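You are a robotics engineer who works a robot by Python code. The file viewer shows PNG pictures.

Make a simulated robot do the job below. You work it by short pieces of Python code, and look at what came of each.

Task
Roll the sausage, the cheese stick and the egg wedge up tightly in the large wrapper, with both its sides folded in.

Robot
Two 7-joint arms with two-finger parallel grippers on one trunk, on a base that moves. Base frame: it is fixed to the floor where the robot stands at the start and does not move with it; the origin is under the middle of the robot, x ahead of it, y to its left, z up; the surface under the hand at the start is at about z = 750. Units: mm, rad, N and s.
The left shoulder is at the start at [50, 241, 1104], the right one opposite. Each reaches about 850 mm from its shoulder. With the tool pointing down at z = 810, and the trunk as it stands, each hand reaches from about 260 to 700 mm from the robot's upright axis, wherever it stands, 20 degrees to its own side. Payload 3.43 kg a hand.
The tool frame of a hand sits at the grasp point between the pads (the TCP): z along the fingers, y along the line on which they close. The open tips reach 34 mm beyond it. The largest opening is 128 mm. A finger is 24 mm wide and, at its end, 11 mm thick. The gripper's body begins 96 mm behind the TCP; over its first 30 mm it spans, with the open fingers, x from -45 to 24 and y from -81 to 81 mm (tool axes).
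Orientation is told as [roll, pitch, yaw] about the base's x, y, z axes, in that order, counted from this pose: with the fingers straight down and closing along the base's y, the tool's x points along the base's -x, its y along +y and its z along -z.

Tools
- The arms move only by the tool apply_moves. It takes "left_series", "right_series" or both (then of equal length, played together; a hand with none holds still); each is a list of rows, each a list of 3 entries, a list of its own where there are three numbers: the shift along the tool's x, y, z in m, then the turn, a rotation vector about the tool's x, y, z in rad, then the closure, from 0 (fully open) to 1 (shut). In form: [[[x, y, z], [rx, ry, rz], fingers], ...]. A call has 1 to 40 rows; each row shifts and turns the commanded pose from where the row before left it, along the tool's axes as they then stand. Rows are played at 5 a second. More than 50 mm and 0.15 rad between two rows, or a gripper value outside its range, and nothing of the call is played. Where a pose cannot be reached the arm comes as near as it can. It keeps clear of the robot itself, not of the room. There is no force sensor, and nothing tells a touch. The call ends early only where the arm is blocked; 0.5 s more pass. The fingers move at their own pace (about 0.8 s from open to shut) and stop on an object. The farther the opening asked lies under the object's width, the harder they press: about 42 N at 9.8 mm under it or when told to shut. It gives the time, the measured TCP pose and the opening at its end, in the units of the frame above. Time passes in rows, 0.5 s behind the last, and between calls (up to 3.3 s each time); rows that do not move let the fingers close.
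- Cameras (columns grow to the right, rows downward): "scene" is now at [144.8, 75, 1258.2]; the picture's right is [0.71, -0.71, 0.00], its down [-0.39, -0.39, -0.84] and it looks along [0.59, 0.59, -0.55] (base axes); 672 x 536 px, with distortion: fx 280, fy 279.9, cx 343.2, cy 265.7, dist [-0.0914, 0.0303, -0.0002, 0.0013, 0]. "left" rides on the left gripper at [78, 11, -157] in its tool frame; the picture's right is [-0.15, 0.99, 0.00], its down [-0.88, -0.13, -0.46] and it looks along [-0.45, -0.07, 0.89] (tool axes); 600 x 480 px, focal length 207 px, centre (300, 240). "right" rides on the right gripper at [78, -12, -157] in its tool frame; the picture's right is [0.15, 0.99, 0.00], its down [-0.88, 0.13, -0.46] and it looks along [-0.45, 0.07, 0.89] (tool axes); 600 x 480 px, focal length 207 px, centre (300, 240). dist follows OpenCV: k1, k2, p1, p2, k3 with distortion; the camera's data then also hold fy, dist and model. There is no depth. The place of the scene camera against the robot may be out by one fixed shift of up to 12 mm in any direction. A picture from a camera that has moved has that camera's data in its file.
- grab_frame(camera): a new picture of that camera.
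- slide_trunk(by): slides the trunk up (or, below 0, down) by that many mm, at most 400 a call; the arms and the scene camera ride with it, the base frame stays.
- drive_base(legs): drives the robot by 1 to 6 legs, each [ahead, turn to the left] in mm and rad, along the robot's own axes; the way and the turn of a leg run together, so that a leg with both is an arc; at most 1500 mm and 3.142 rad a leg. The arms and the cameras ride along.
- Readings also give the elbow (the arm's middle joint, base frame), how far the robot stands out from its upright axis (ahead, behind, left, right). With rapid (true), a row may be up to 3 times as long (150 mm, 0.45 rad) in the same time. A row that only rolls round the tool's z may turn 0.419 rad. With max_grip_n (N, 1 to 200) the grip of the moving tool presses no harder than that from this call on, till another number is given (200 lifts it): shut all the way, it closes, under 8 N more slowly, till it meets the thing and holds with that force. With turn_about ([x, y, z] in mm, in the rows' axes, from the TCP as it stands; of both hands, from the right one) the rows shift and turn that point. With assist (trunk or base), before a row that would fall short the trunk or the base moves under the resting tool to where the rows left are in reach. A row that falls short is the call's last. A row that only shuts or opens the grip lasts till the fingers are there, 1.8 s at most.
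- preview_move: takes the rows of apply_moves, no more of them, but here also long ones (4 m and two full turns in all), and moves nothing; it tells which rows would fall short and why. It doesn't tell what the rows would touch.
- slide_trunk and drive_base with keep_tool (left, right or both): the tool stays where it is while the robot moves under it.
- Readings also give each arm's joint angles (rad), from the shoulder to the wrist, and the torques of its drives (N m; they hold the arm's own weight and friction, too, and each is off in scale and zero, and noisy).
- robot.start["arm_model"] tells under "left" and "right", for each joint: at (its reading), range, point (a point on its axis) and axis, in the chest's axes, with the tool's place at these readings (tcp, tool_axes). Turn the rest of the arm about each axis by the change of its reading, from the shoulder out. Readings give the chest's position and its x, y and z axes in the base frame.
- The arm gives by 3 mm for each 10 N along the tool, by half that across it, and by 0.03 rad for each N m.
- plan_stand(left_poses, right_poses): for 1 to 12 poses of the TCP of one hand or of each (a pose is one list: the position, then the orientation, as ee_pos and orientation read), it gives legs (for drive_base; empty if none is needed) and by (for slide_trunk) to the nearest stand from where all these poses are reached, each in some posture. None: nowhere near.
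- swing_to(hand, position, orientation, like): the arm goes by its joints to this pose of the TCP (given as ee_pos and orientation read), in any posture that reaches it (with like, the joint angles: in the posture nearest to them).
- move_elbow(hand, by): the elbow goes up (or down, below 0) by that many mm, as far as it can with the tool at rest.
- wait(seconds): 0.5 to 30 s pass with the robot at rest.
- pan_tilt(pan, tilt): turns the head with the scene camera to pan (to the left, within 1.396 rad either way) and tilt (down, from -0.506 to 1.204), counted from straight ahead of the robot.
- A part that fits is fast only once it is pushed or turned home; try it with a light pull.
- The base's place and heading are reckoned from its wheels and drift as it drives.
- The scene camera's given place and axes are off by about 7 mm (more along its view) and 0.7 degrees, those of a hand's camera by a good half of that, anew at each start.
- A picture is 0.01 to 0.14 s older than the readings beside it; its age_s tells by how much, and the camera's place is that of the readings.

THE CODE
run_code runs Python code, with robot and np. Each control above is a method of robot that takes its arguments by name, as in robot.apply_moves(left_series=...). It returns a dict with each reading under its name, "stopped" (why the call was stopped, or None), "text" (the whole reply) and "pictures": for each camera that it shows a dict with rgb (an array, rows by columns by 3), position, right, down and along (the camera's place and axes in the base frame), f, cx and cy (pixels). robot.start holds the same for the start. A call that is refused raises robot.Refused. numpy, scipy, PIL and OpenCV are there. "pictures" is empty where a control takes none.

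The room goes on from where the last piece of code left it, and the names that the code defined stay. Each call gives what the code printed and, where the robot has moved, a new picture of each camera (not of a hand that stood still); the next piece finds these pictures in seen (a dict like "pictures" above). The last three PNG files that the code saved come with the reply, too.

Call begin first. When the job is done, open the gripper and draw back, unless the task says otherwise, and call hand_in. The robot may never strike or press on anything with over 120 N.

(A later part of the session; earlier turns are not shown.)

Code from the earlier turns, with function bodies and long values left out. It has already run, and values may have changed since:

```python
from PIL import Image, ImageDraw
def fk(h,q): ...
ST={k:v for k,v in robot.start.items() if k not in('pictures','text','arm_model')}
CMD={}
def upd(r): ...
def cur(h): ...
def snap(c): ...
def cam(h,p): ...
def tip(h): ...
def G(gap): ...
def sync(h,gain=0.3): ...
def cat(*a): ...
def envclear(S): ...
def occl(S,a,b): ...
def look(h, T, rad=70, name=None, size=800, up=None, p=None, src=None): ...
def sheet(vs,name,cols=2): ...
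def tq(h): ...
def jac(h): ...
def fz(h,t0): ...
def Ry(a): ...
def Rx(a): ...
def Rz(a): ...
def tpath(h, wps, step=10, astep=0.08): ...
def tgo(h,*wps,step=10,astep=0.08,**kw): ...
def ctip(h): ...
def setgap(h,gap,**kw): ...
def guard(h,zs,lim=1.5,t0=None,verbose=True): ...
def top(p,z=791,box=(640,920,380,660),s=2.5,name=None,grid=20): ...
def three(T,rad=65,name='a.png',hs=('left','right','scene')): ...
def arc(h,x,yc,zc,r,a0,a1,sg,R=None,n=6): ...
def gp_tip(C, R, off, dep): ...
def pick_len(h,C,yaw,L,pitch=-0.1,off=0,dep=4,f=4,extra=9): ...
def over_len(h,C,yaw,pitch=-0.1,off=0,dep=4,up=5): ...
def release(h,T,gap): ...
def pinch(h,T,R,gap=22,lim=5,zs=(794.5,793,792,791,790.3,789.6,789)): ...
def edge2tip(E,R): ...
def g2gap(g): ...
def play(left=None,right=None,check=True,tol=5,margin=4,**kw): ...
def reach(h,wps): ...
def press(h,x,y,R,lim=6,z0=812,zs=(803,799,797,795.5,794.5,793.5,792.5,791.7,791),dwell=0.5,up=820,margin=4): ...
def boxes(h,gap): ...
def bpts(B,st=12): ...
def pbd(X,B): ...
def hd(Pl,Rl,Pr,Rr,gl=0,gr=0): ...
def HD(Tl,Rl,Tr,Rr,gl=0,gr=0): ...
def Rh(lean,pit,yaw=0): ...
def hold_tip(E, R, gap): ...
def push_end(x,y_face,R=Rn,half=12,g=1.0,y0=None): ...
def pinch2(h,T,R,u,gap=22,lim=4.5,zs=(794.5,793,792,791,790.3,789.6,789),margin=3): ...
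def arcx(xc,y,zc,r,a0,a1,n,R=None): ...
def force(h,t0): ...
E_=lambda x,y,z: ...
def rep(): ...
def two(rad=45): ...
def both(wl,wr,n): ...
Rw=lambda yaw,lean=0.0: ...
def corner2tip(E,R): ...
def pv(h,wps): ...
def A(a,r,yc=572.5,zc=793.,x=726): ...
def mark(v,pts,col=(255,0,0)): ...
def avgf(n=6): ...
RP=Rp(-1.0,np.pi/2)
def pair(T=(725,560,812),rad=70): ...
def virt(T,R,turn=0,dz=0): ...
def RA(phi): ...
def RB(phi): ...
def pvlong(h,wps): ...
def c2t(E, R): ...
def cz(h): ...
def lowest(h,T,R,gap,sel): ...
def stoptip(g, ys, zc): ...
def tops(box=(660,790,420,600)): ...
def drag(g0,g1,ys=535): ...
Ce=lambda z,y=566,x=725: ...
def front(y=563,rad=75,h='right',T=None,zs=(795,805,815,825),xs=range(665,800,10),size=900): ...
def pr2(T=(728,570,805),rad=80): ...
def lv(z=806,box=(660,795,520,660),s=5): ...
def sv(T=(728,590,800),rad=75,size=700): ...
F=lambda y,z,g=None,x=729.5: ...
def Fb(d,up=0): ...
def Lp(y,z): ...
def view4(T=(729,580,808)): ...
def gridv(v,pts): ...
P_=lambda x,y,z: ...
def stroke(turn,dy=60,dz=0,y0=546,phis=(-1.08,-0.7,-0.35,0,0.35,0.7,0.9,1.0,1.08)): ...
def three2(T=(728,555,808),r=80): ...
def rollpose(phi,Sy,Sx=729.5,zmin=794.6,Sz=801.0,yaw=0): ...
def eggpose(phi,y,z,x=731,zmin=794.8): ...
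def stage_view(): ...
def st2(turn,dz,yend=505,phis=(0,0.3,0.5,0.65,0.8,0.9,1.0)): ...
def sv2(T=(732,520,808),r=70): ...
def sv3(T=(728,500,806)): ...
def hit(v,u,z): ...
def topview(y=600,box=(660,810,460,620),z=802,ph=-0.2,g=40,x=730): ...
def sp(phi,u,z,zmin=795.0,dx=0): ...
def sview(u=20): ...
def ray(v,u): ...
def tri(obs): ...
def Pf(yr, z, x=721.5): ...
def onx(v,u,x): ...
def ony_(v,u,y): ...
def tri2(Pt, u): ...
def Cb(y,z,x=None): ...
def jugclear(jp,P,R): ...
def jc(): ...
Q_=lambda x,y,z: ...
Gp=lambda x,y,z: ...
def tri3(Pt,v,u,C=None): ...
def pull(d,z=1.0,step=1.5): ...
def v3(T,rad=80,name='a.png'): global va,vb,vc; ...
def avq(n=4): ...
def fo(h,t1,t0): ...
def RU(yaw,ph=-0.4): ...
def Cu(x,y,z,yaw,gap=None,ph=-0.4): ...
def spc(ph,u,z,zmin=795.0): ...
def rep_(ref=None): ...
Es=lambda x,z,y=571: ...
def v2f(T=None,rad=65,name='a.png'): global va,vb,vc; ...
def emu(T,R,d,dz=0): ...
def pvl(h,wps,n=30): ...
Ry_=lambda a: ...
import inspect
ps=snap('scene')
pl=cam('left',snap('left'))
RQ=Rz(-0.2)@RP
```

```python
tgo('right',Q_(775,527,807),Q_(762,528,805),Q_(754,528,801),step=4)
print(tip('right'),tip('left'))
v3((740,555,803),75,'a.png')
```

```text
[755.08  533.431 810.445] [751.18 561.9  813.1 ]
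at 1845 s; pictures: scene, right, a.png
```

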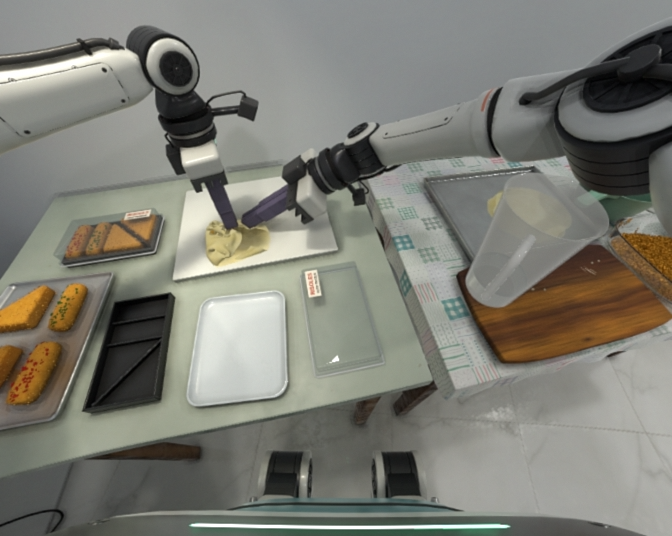

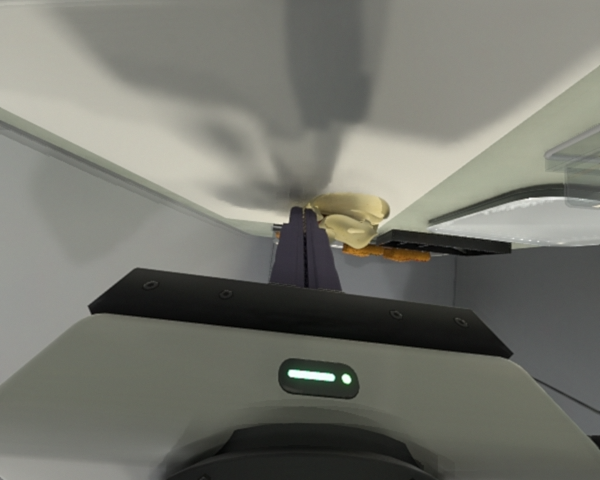

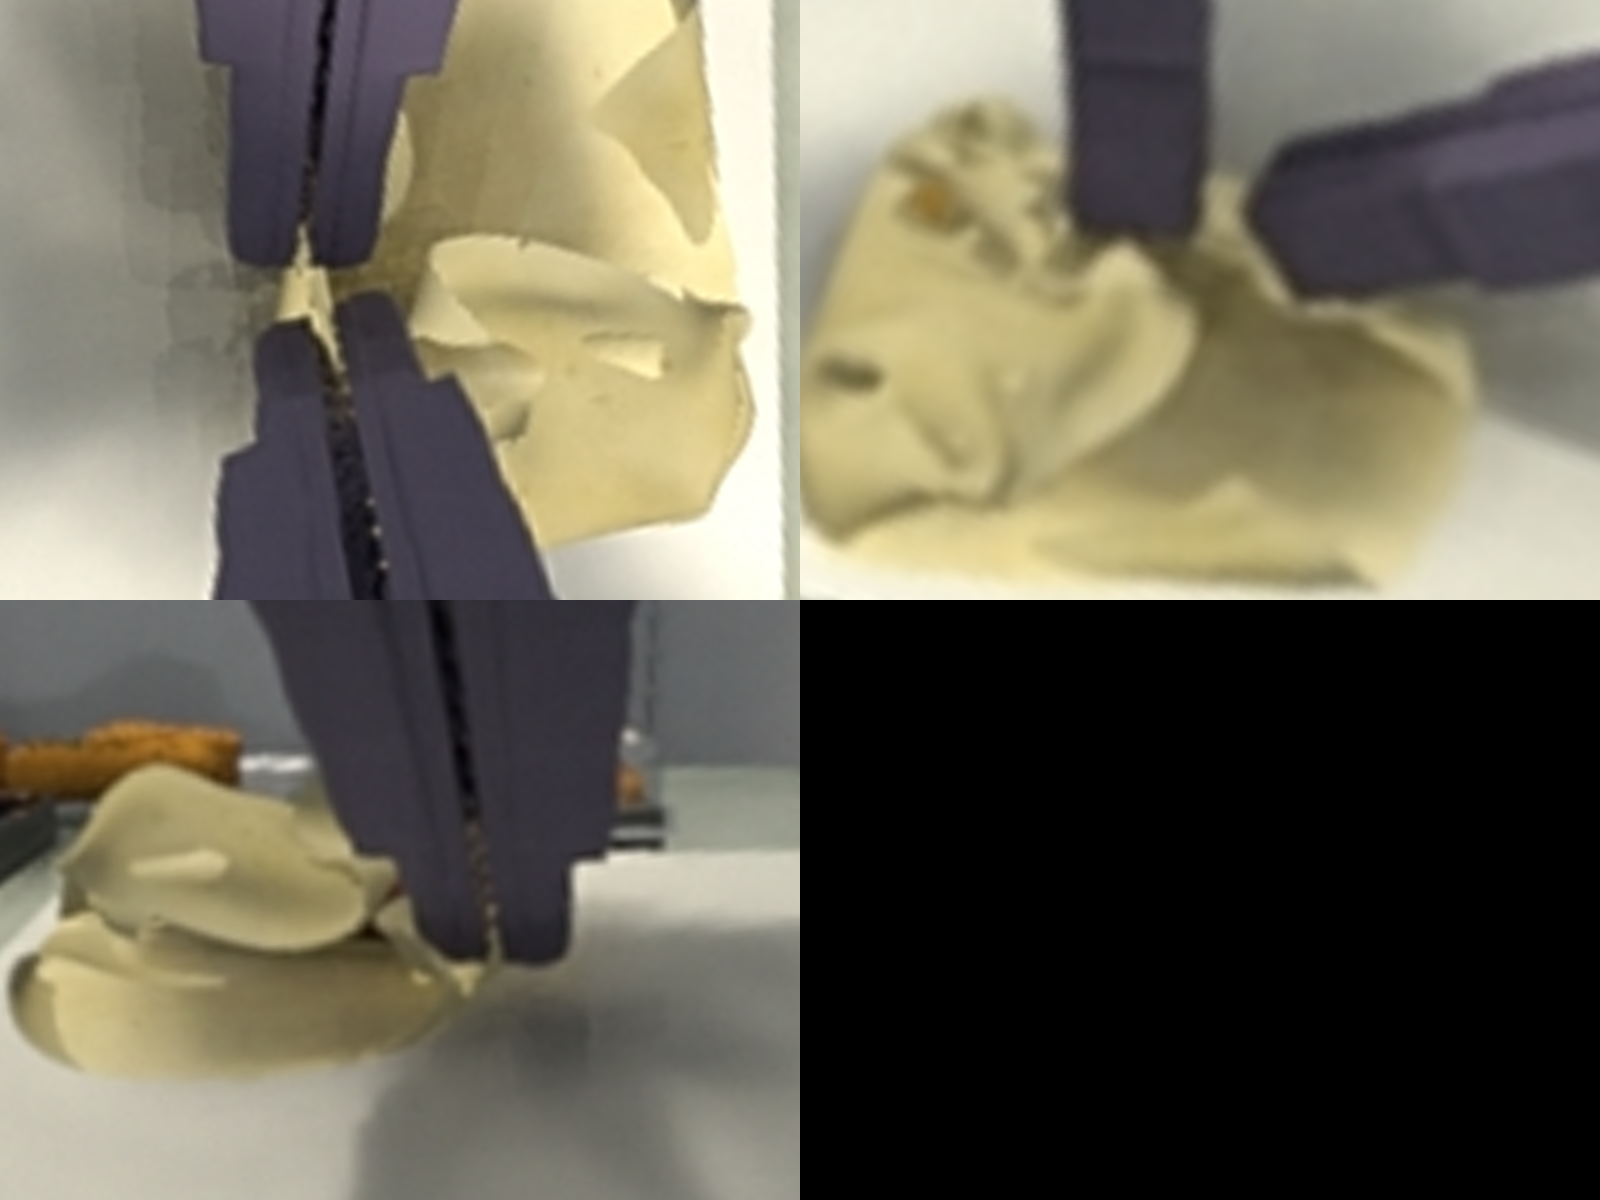

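```python
tgo('right',Q_(751,527.5,798.5),step=3)
a0,b0=avq(2)
for z in (797,795.8,795,794.3,793.7,793.2):
    tgo('right',Q_(751,527.5,z),step=3,check=False,tol=8)
    a1,b1=avq(1); f=fo('right',b1,b0); print(z,tip('right'),f)
    if abs(f[2])>3.5: break
v3((740,555,803),75,'a.png')
```

```text
797 [752.143 533.099 805.117] [-1.51 -2.18  0.64]
795.8 [751.082 533.332 804.216] [-2.02 -2.27 -0.21]
795 [751.082 533.232 804.116] [-1.45 -1.67 -1.25]
794.3 [751.171 533.192 804.002] [-0.65 -2.03 -3.6 ]
at 1851 s; pictures: scene, right, a.png
```

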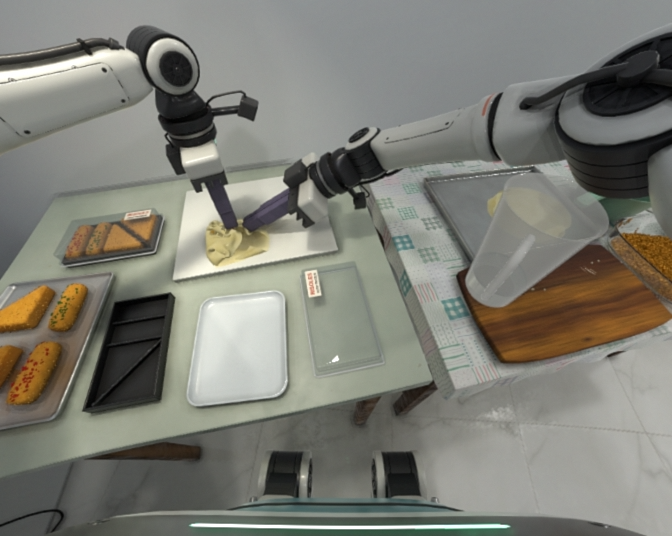

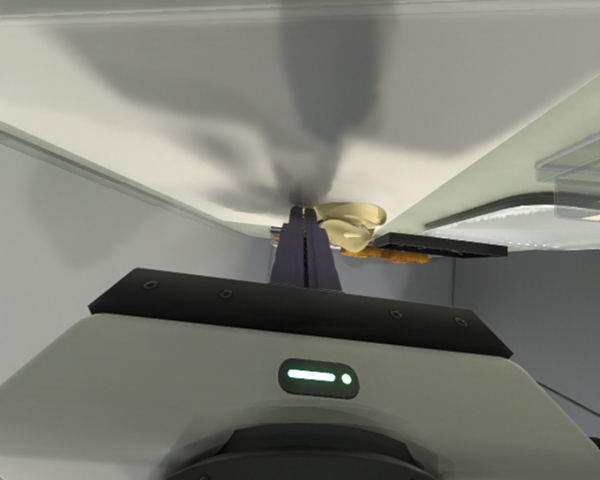

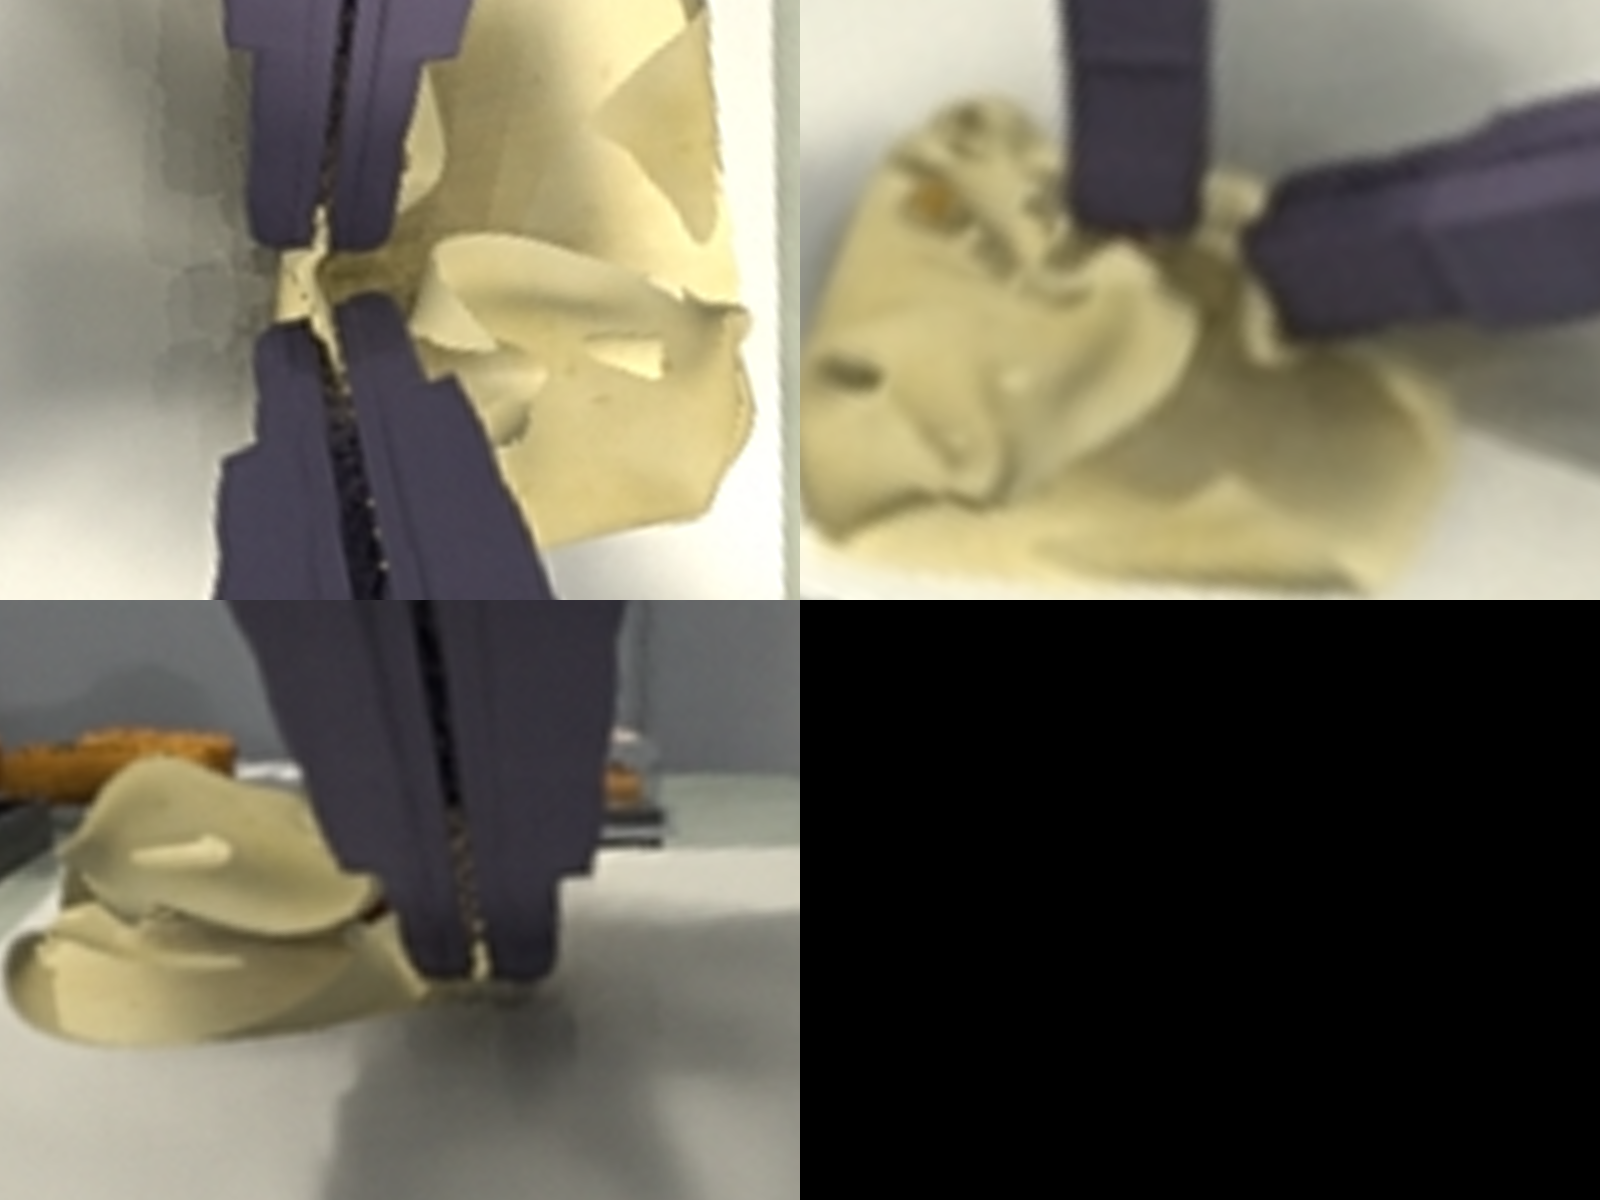

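```python
tgo('right',Q_(751,527.5,793.9),step=3,check=False,tol=8)
CMD.pop('left',None)
T=ctip('left'); R=cur('left')[1]
tgo('left',(T,R,G(12)),max_grip_n=200); upd(robot.wait(seconds=0.5))
tgo('left',(T+[0,0,20],R),(T+[0,10,40],R),step=6)
pl=topview(640,(650,820,485,635),803)
v3((730,570,803),75,'c.png')
```

```text
[ 718.755  599.542 1059.739]
at 1857 s; pictures: scene, left, b.png, a.png, c.png
```

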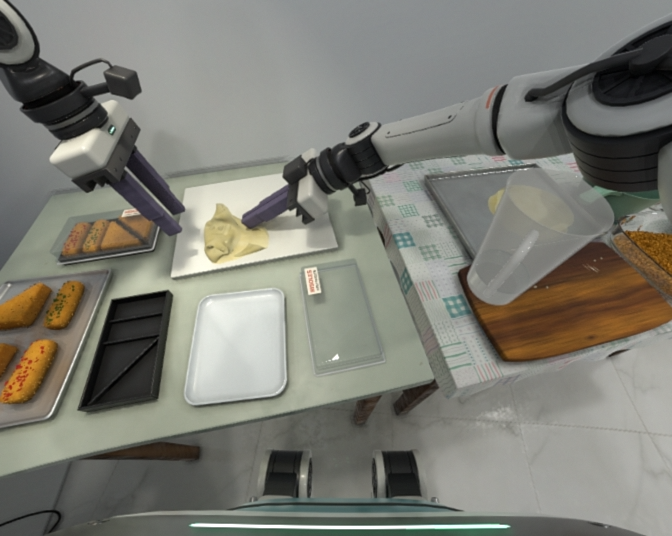

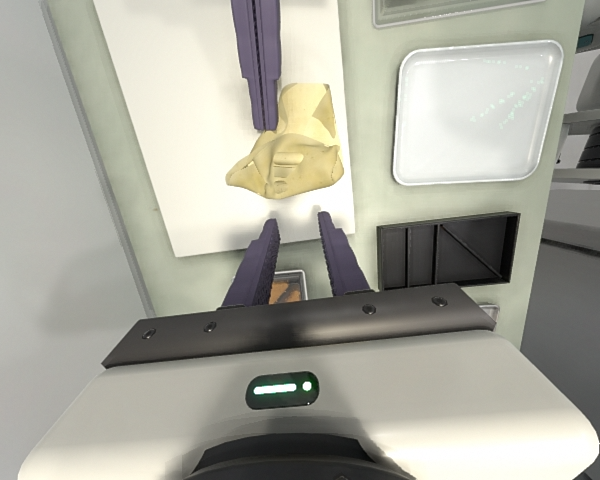

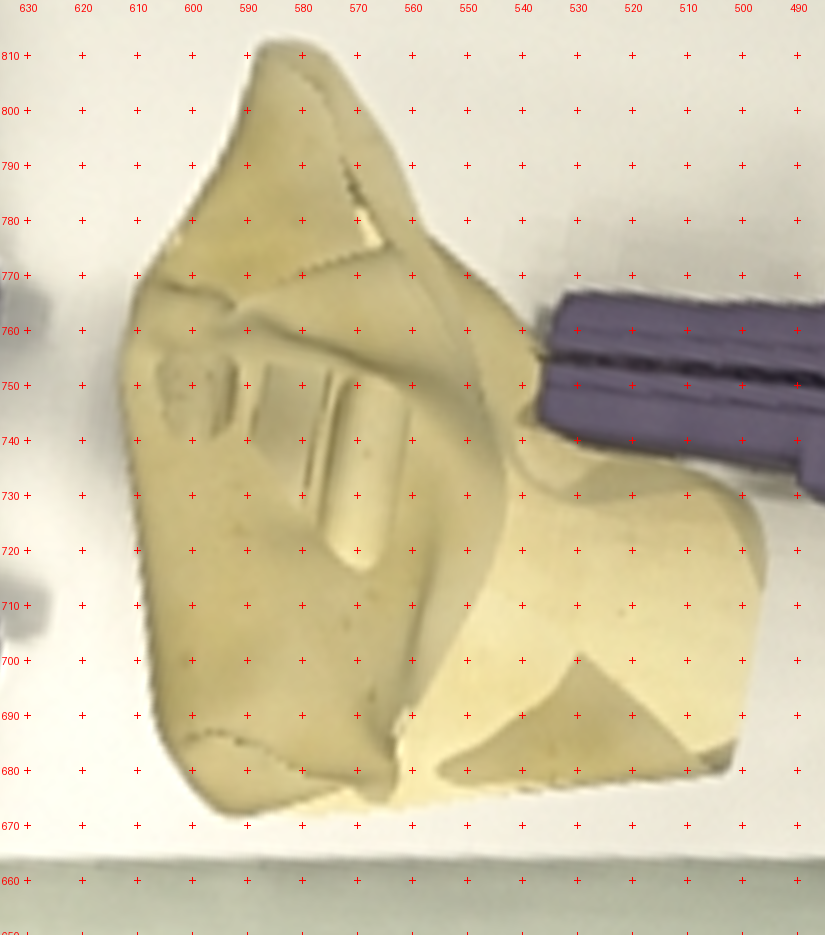

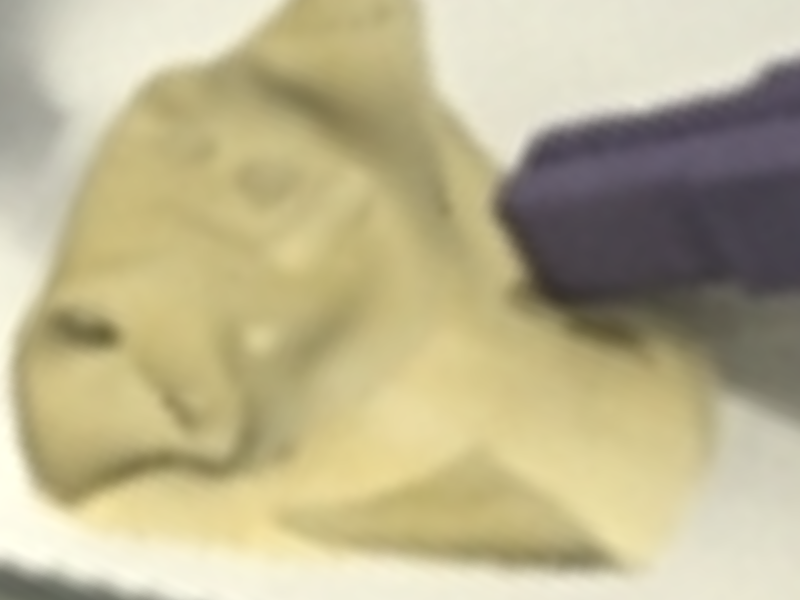

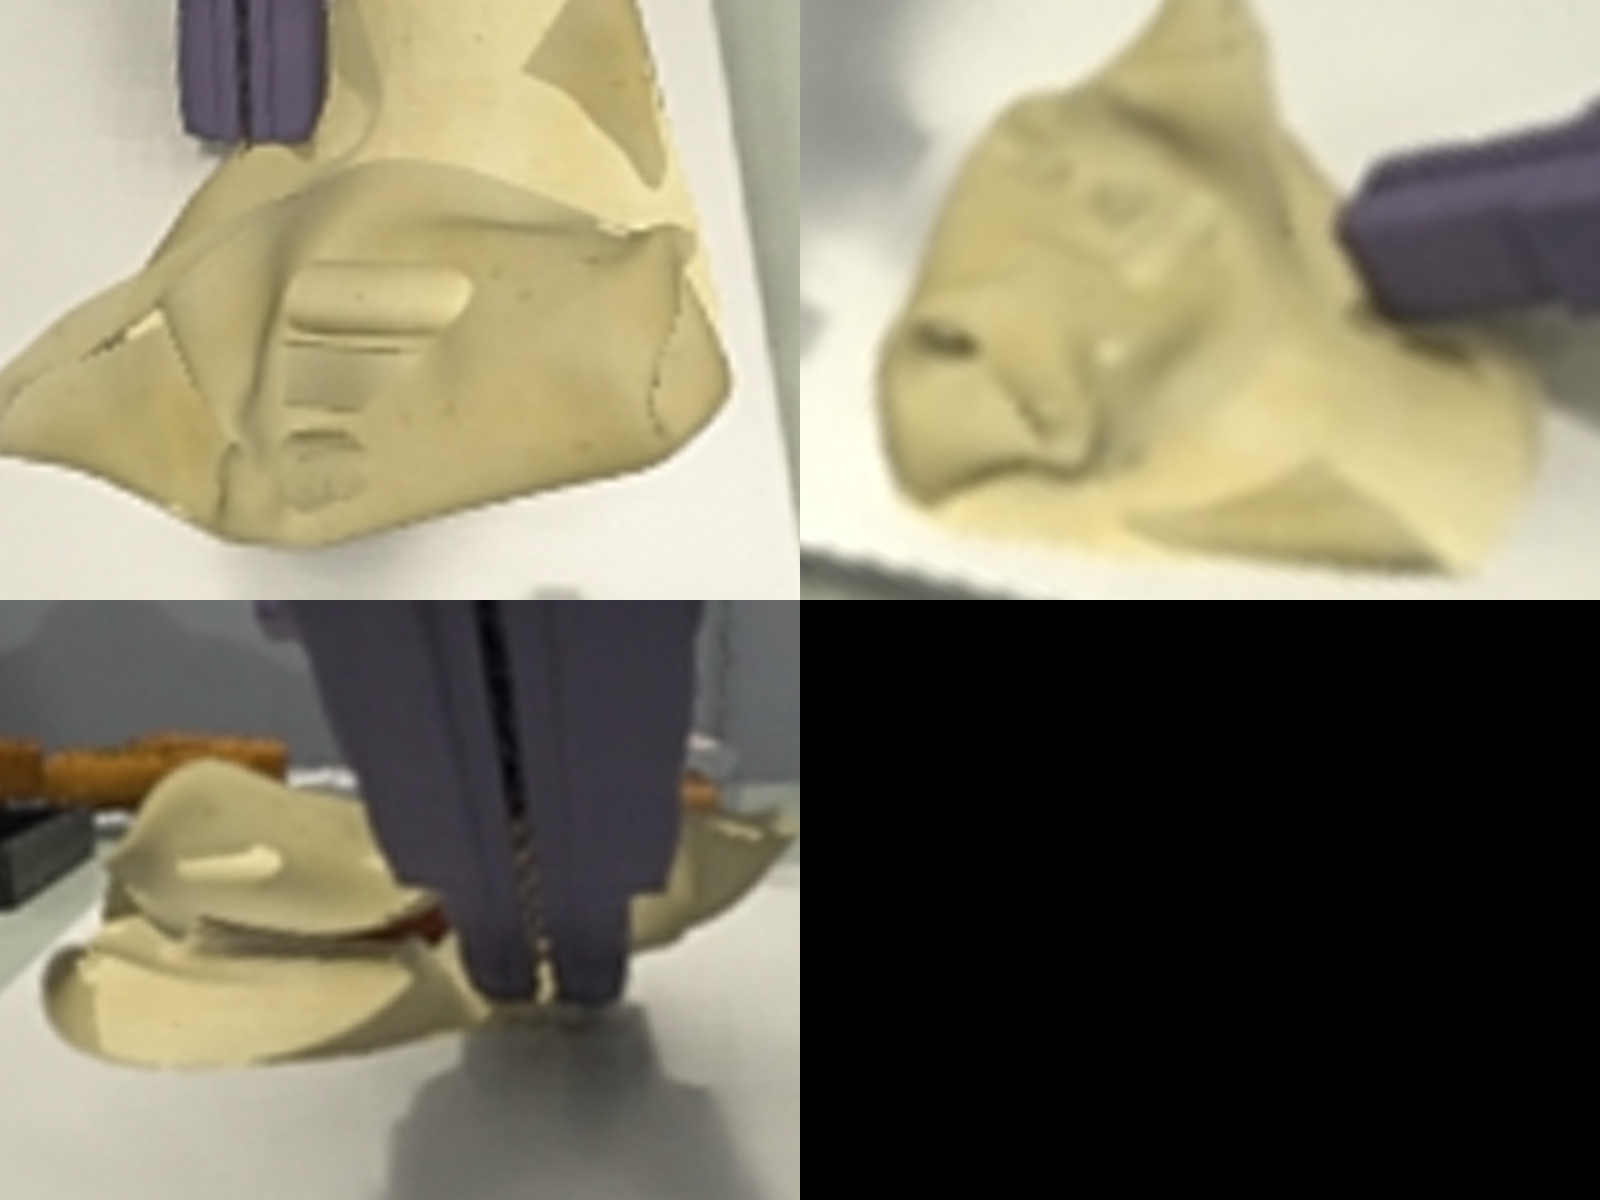

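```python
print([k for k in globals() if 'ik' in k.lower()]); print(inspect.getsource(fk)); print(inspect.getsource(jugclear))
for yaw in (-0.2,-0.4,-0.6,-0.8):
    R=Rz(yaw)@RP
    print(yaw,pvl('right',[(corner2tip((751,520,820),RQ),RQ),(corner2tip((745,520,825),R),R),(corner2tip((745,590,814),R),R)],10))
```

```text
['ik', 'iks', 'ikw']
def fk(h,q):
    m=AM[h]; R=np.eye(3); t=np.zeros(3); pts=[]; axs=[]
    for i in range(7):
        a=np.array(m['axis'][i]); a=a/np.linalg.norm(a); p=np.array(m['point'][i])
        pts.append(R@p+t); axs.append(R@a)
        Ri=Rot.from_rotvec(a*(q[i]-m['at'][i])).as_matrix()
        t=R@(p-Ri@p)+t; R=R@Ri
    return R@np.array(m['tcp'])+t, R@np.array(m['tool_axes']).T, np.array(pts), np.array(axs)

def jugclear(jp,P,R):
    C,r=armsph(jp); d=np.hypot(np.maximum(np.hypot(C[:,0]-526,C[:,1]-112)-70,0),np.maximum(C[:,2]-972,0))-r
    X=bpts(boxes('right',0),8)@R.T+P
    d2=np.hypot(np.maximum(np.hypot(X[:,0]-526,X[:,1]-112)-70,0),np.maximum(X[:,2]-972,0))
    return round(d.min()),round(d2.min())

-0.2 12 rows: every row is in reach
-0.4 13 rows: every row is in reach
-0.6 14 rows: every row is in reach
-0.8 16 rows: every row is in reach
at 1857 s; pictures: scene
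```

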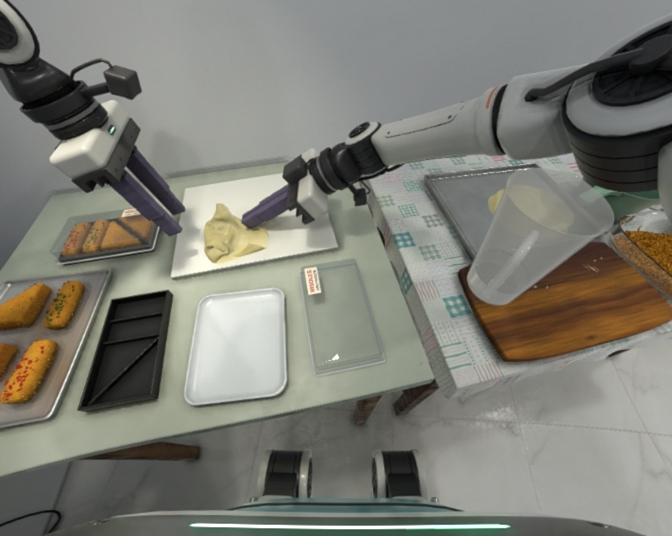

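```python
print(jc())
for E in [(780,590,812),(800,585,800),(825,585,797),(740,605,812)]:
    for yaw in (0,-0.2,-0.4):
        R=Rz(yaw)@RP
        print(E,yaw,pvl('right',[(corner2tip((751,520,820),RQ),RQ),(corner2tip((760,520,825),R),R),(corner2tip(E,R),R)],10)[:110])
```

```text
((43, 104), array([ 474.,  194., 1101.]), array([707., 311., 951.]))
(780, 590, 812) 0 13 rows: right hand would fall short: row 7, 8, 9, 10, 11, 12, 13 (row 7: the arm would meet the robot's body;
(780, 590, 812) -0.2 13 rows: every row is in reach
(780, 590, 812) -0.4 13 rows: every row is in reach
(800, 585, 800) 0 14 rows: right hand would fall short: row 7, 8, 9, 10, 11, 12, 13, 14 (row 7: joint 5 at its end (1 is at the 
(800, 585, 800) -0.2 14 rows: right hand would fall short: row 13, 14 (row 13: the arm would meet the robot's body; short by 8.0 mm
(800, 585, 800) -0.4 14 rows: every row is in reach
(825, 585, 797) 0 15 rows: right hand would fall short: row 7, 8, 9, 10, 11, 12, 13, 14, 15 (row 7: joint 5 at its end (1 is at 
(825, 585, 797) -0.2 15 rows: right hand would fall short: row 12, 13, 14, 15 (row 12: the arm is stretched; short by 10.0 mm and 0
(825, 585, 797) -0.4 15 rows: right hand would fall short: row 15 (row 15: the arm would meet the robot's body; short by 10.0 mm an
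(740, 605, 812) 0 14 rows: right hand would fall short: row 13, 14 (row 13: the arm would meet the robot's body; short by 7.0 mm
(740, 605, 812) -0.2 14 rows: every row is in reach
(740, 605, 812) -0.4 14 rows: every row is in reach
at 1857 s; pictures: scene
```

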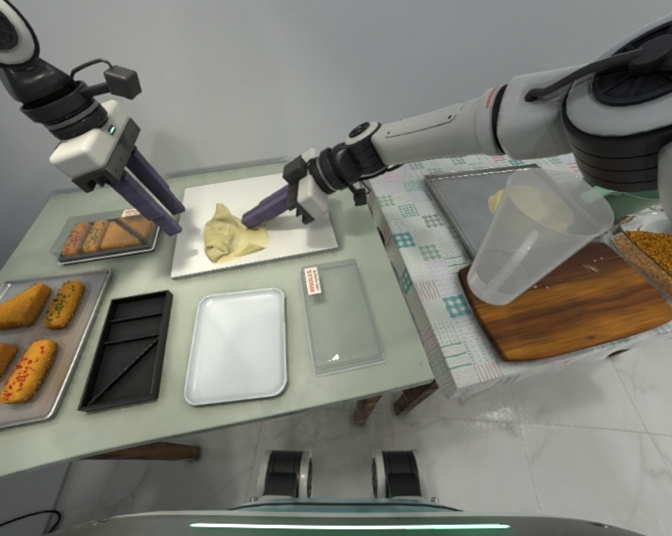

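```python
CMD.pop('left',None)
Rl=Rz(-0.12)@RB(0.0)
tgo('left',([736,575,850],Rl,G(20)),([736,568,820],Rl,G(20)),step=12,max_grip_n=200)
sync('left'); r=guard('left',(815,813,811.5,810.5,809.5,808.7,808),lim=2.5)
v3((735,570,805),70,'a.png')
```

```text
guard [(815.0, 814.5, 0.2), (813.0, 811.2, 0.2), (811.5, 810.8, 0.5), (810.5, 809.7, 2.8)]
at 1861 s; pictures: scene, left, a.png
```

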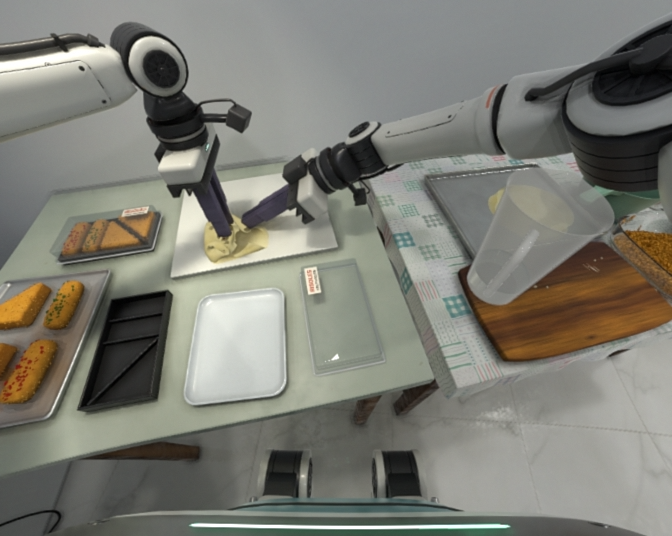

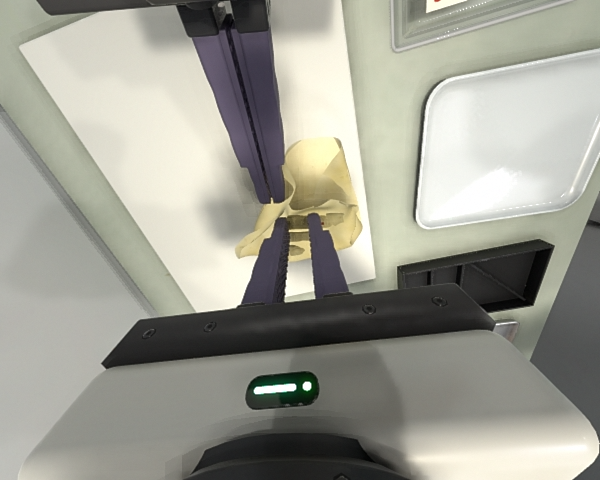

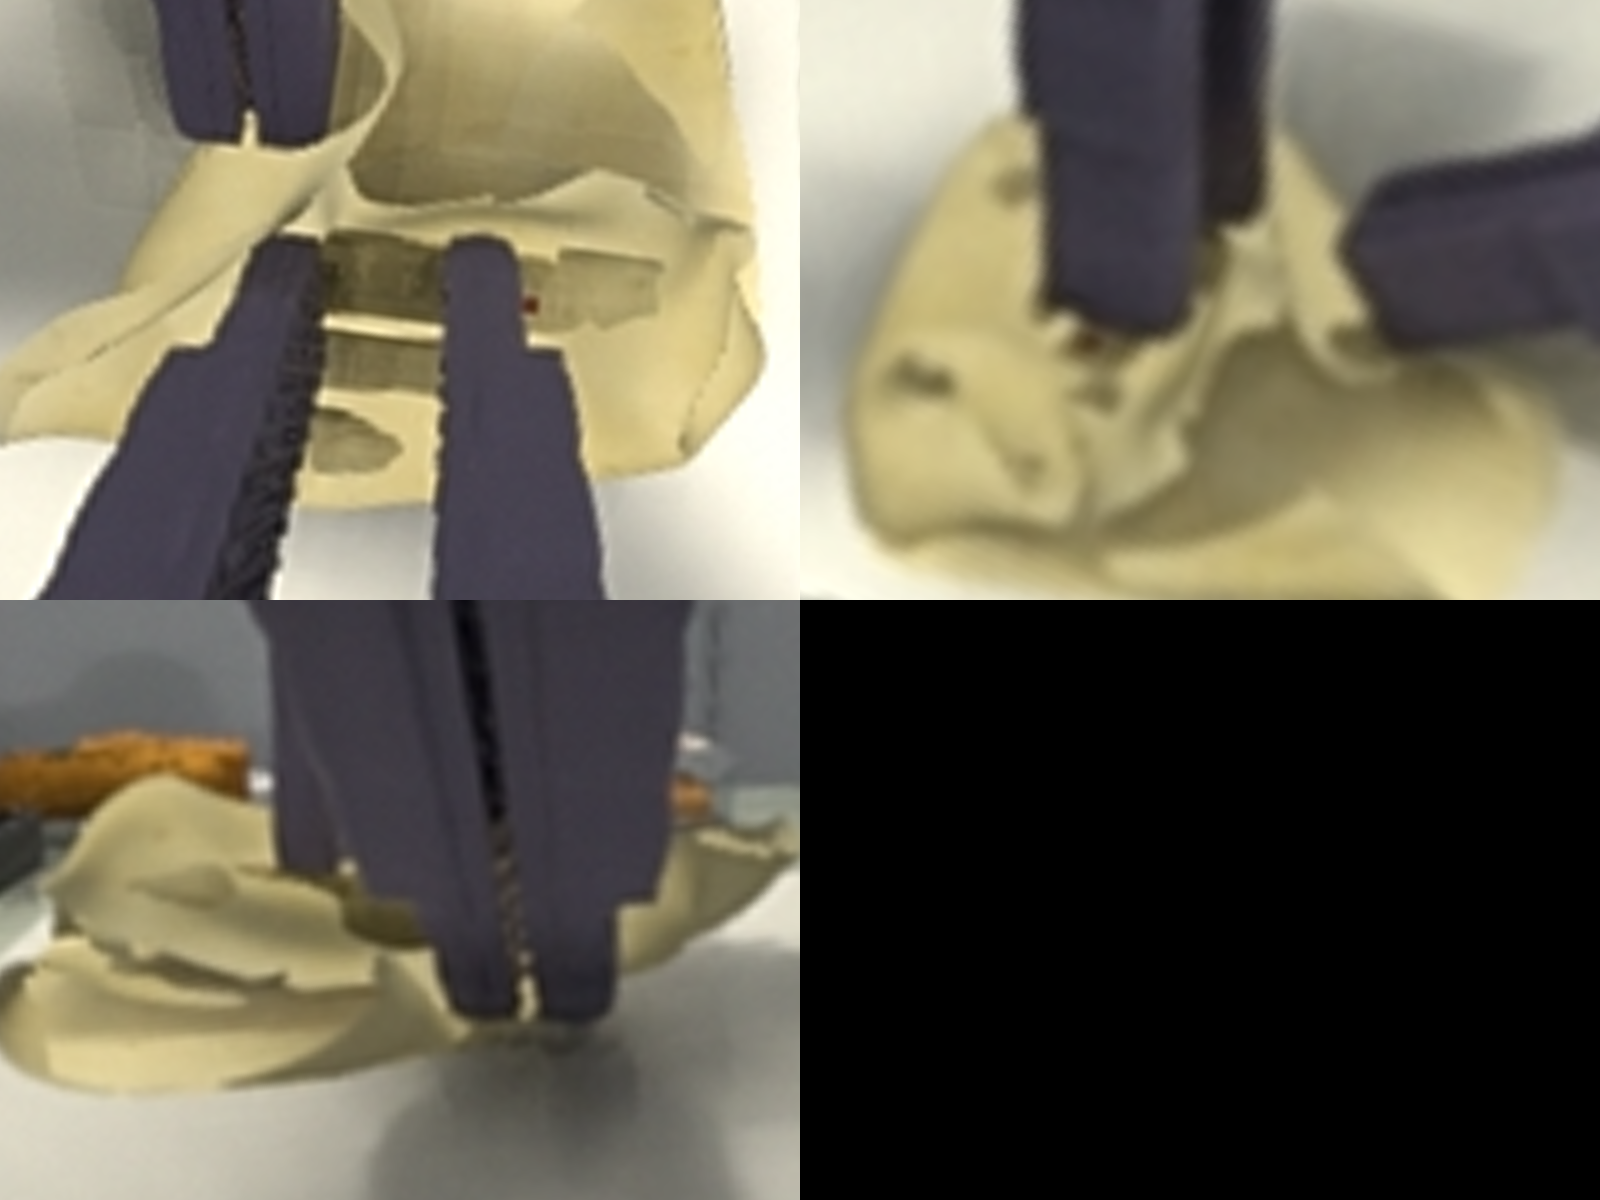

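```python
T=ctip('left')
for g in (15,10,5):
    tgo('left',(T,None,G(g)),(T,None,G(g)),check=False,tol=8,max_grip_n=10)
tgo('left',(T,None,1.0),(T,None,1.0),check=False,tol=8); upd(robot.wait(seconds=0.5))
print(ST['left_finger_gap'],tip('left'))
tgo('left',(T+[0,2,10],),step=4); print(ST['left_finger_gap'])
v3((735,570,805),70,'a.png')
```

```text
0.2 [735.83  569.862 809.4  ]
0.2
at 1869 s; pictures: scene, left, a.png
```

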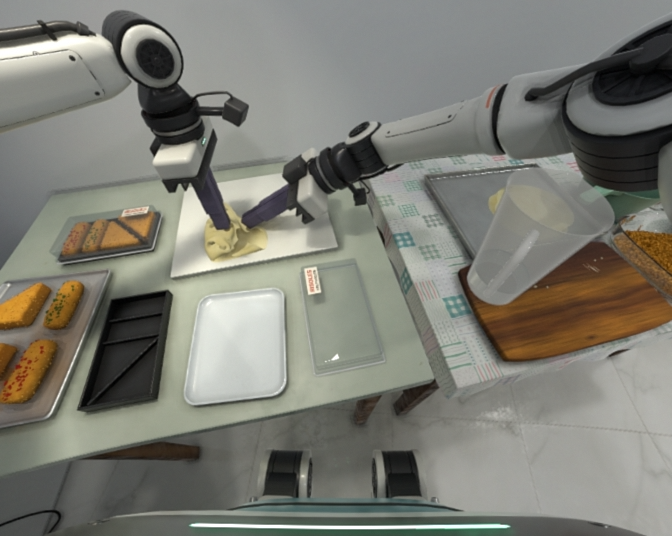

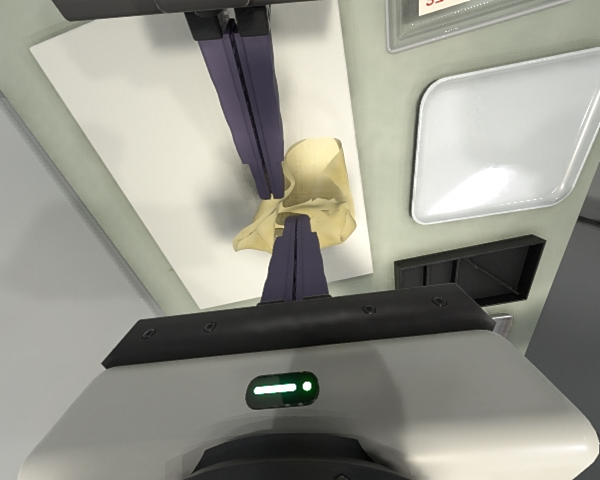

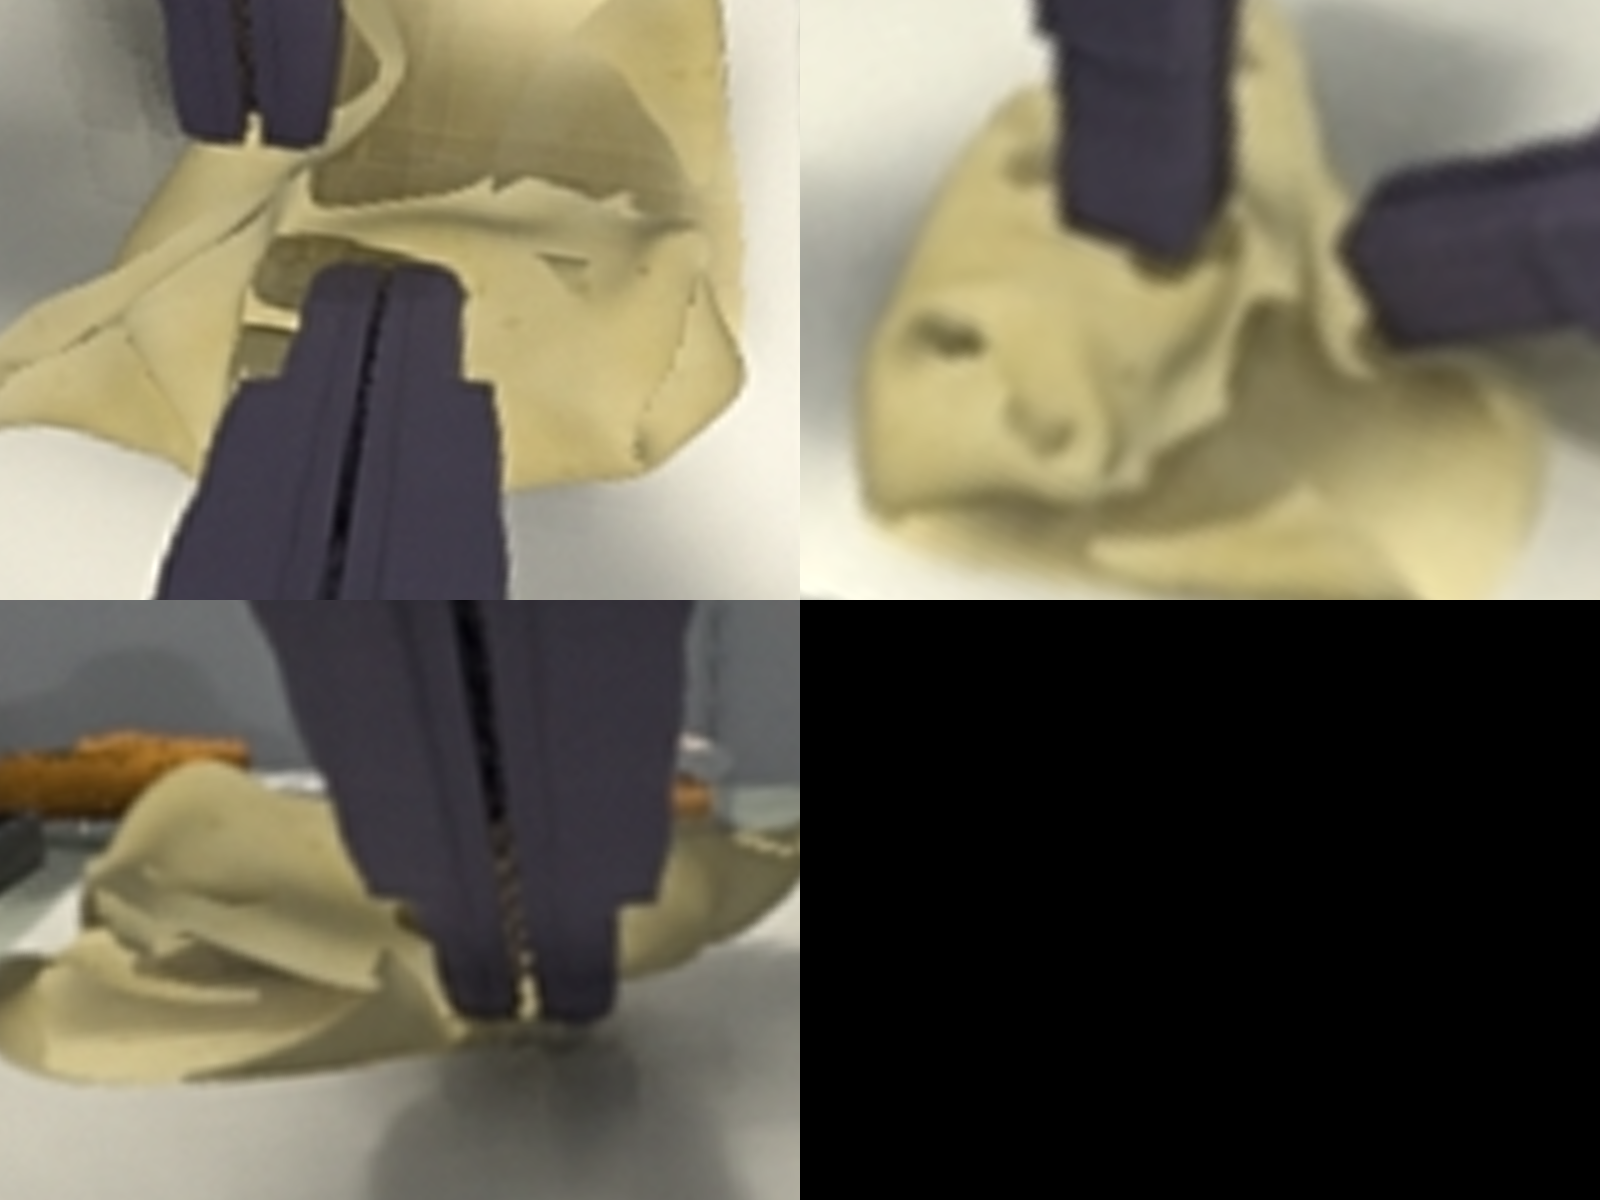

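```python
tgo('left',(ctip('left')+[0,0,20],),step=10)
pl=topview(640,(650,820,485,635),803)
v3((735,565,803),75,'c.png')
```

```text
[ 717.837  598.804 1058.51 ]
at 1871 s; pictures: scene, left, b.png, a.png, c.png
```

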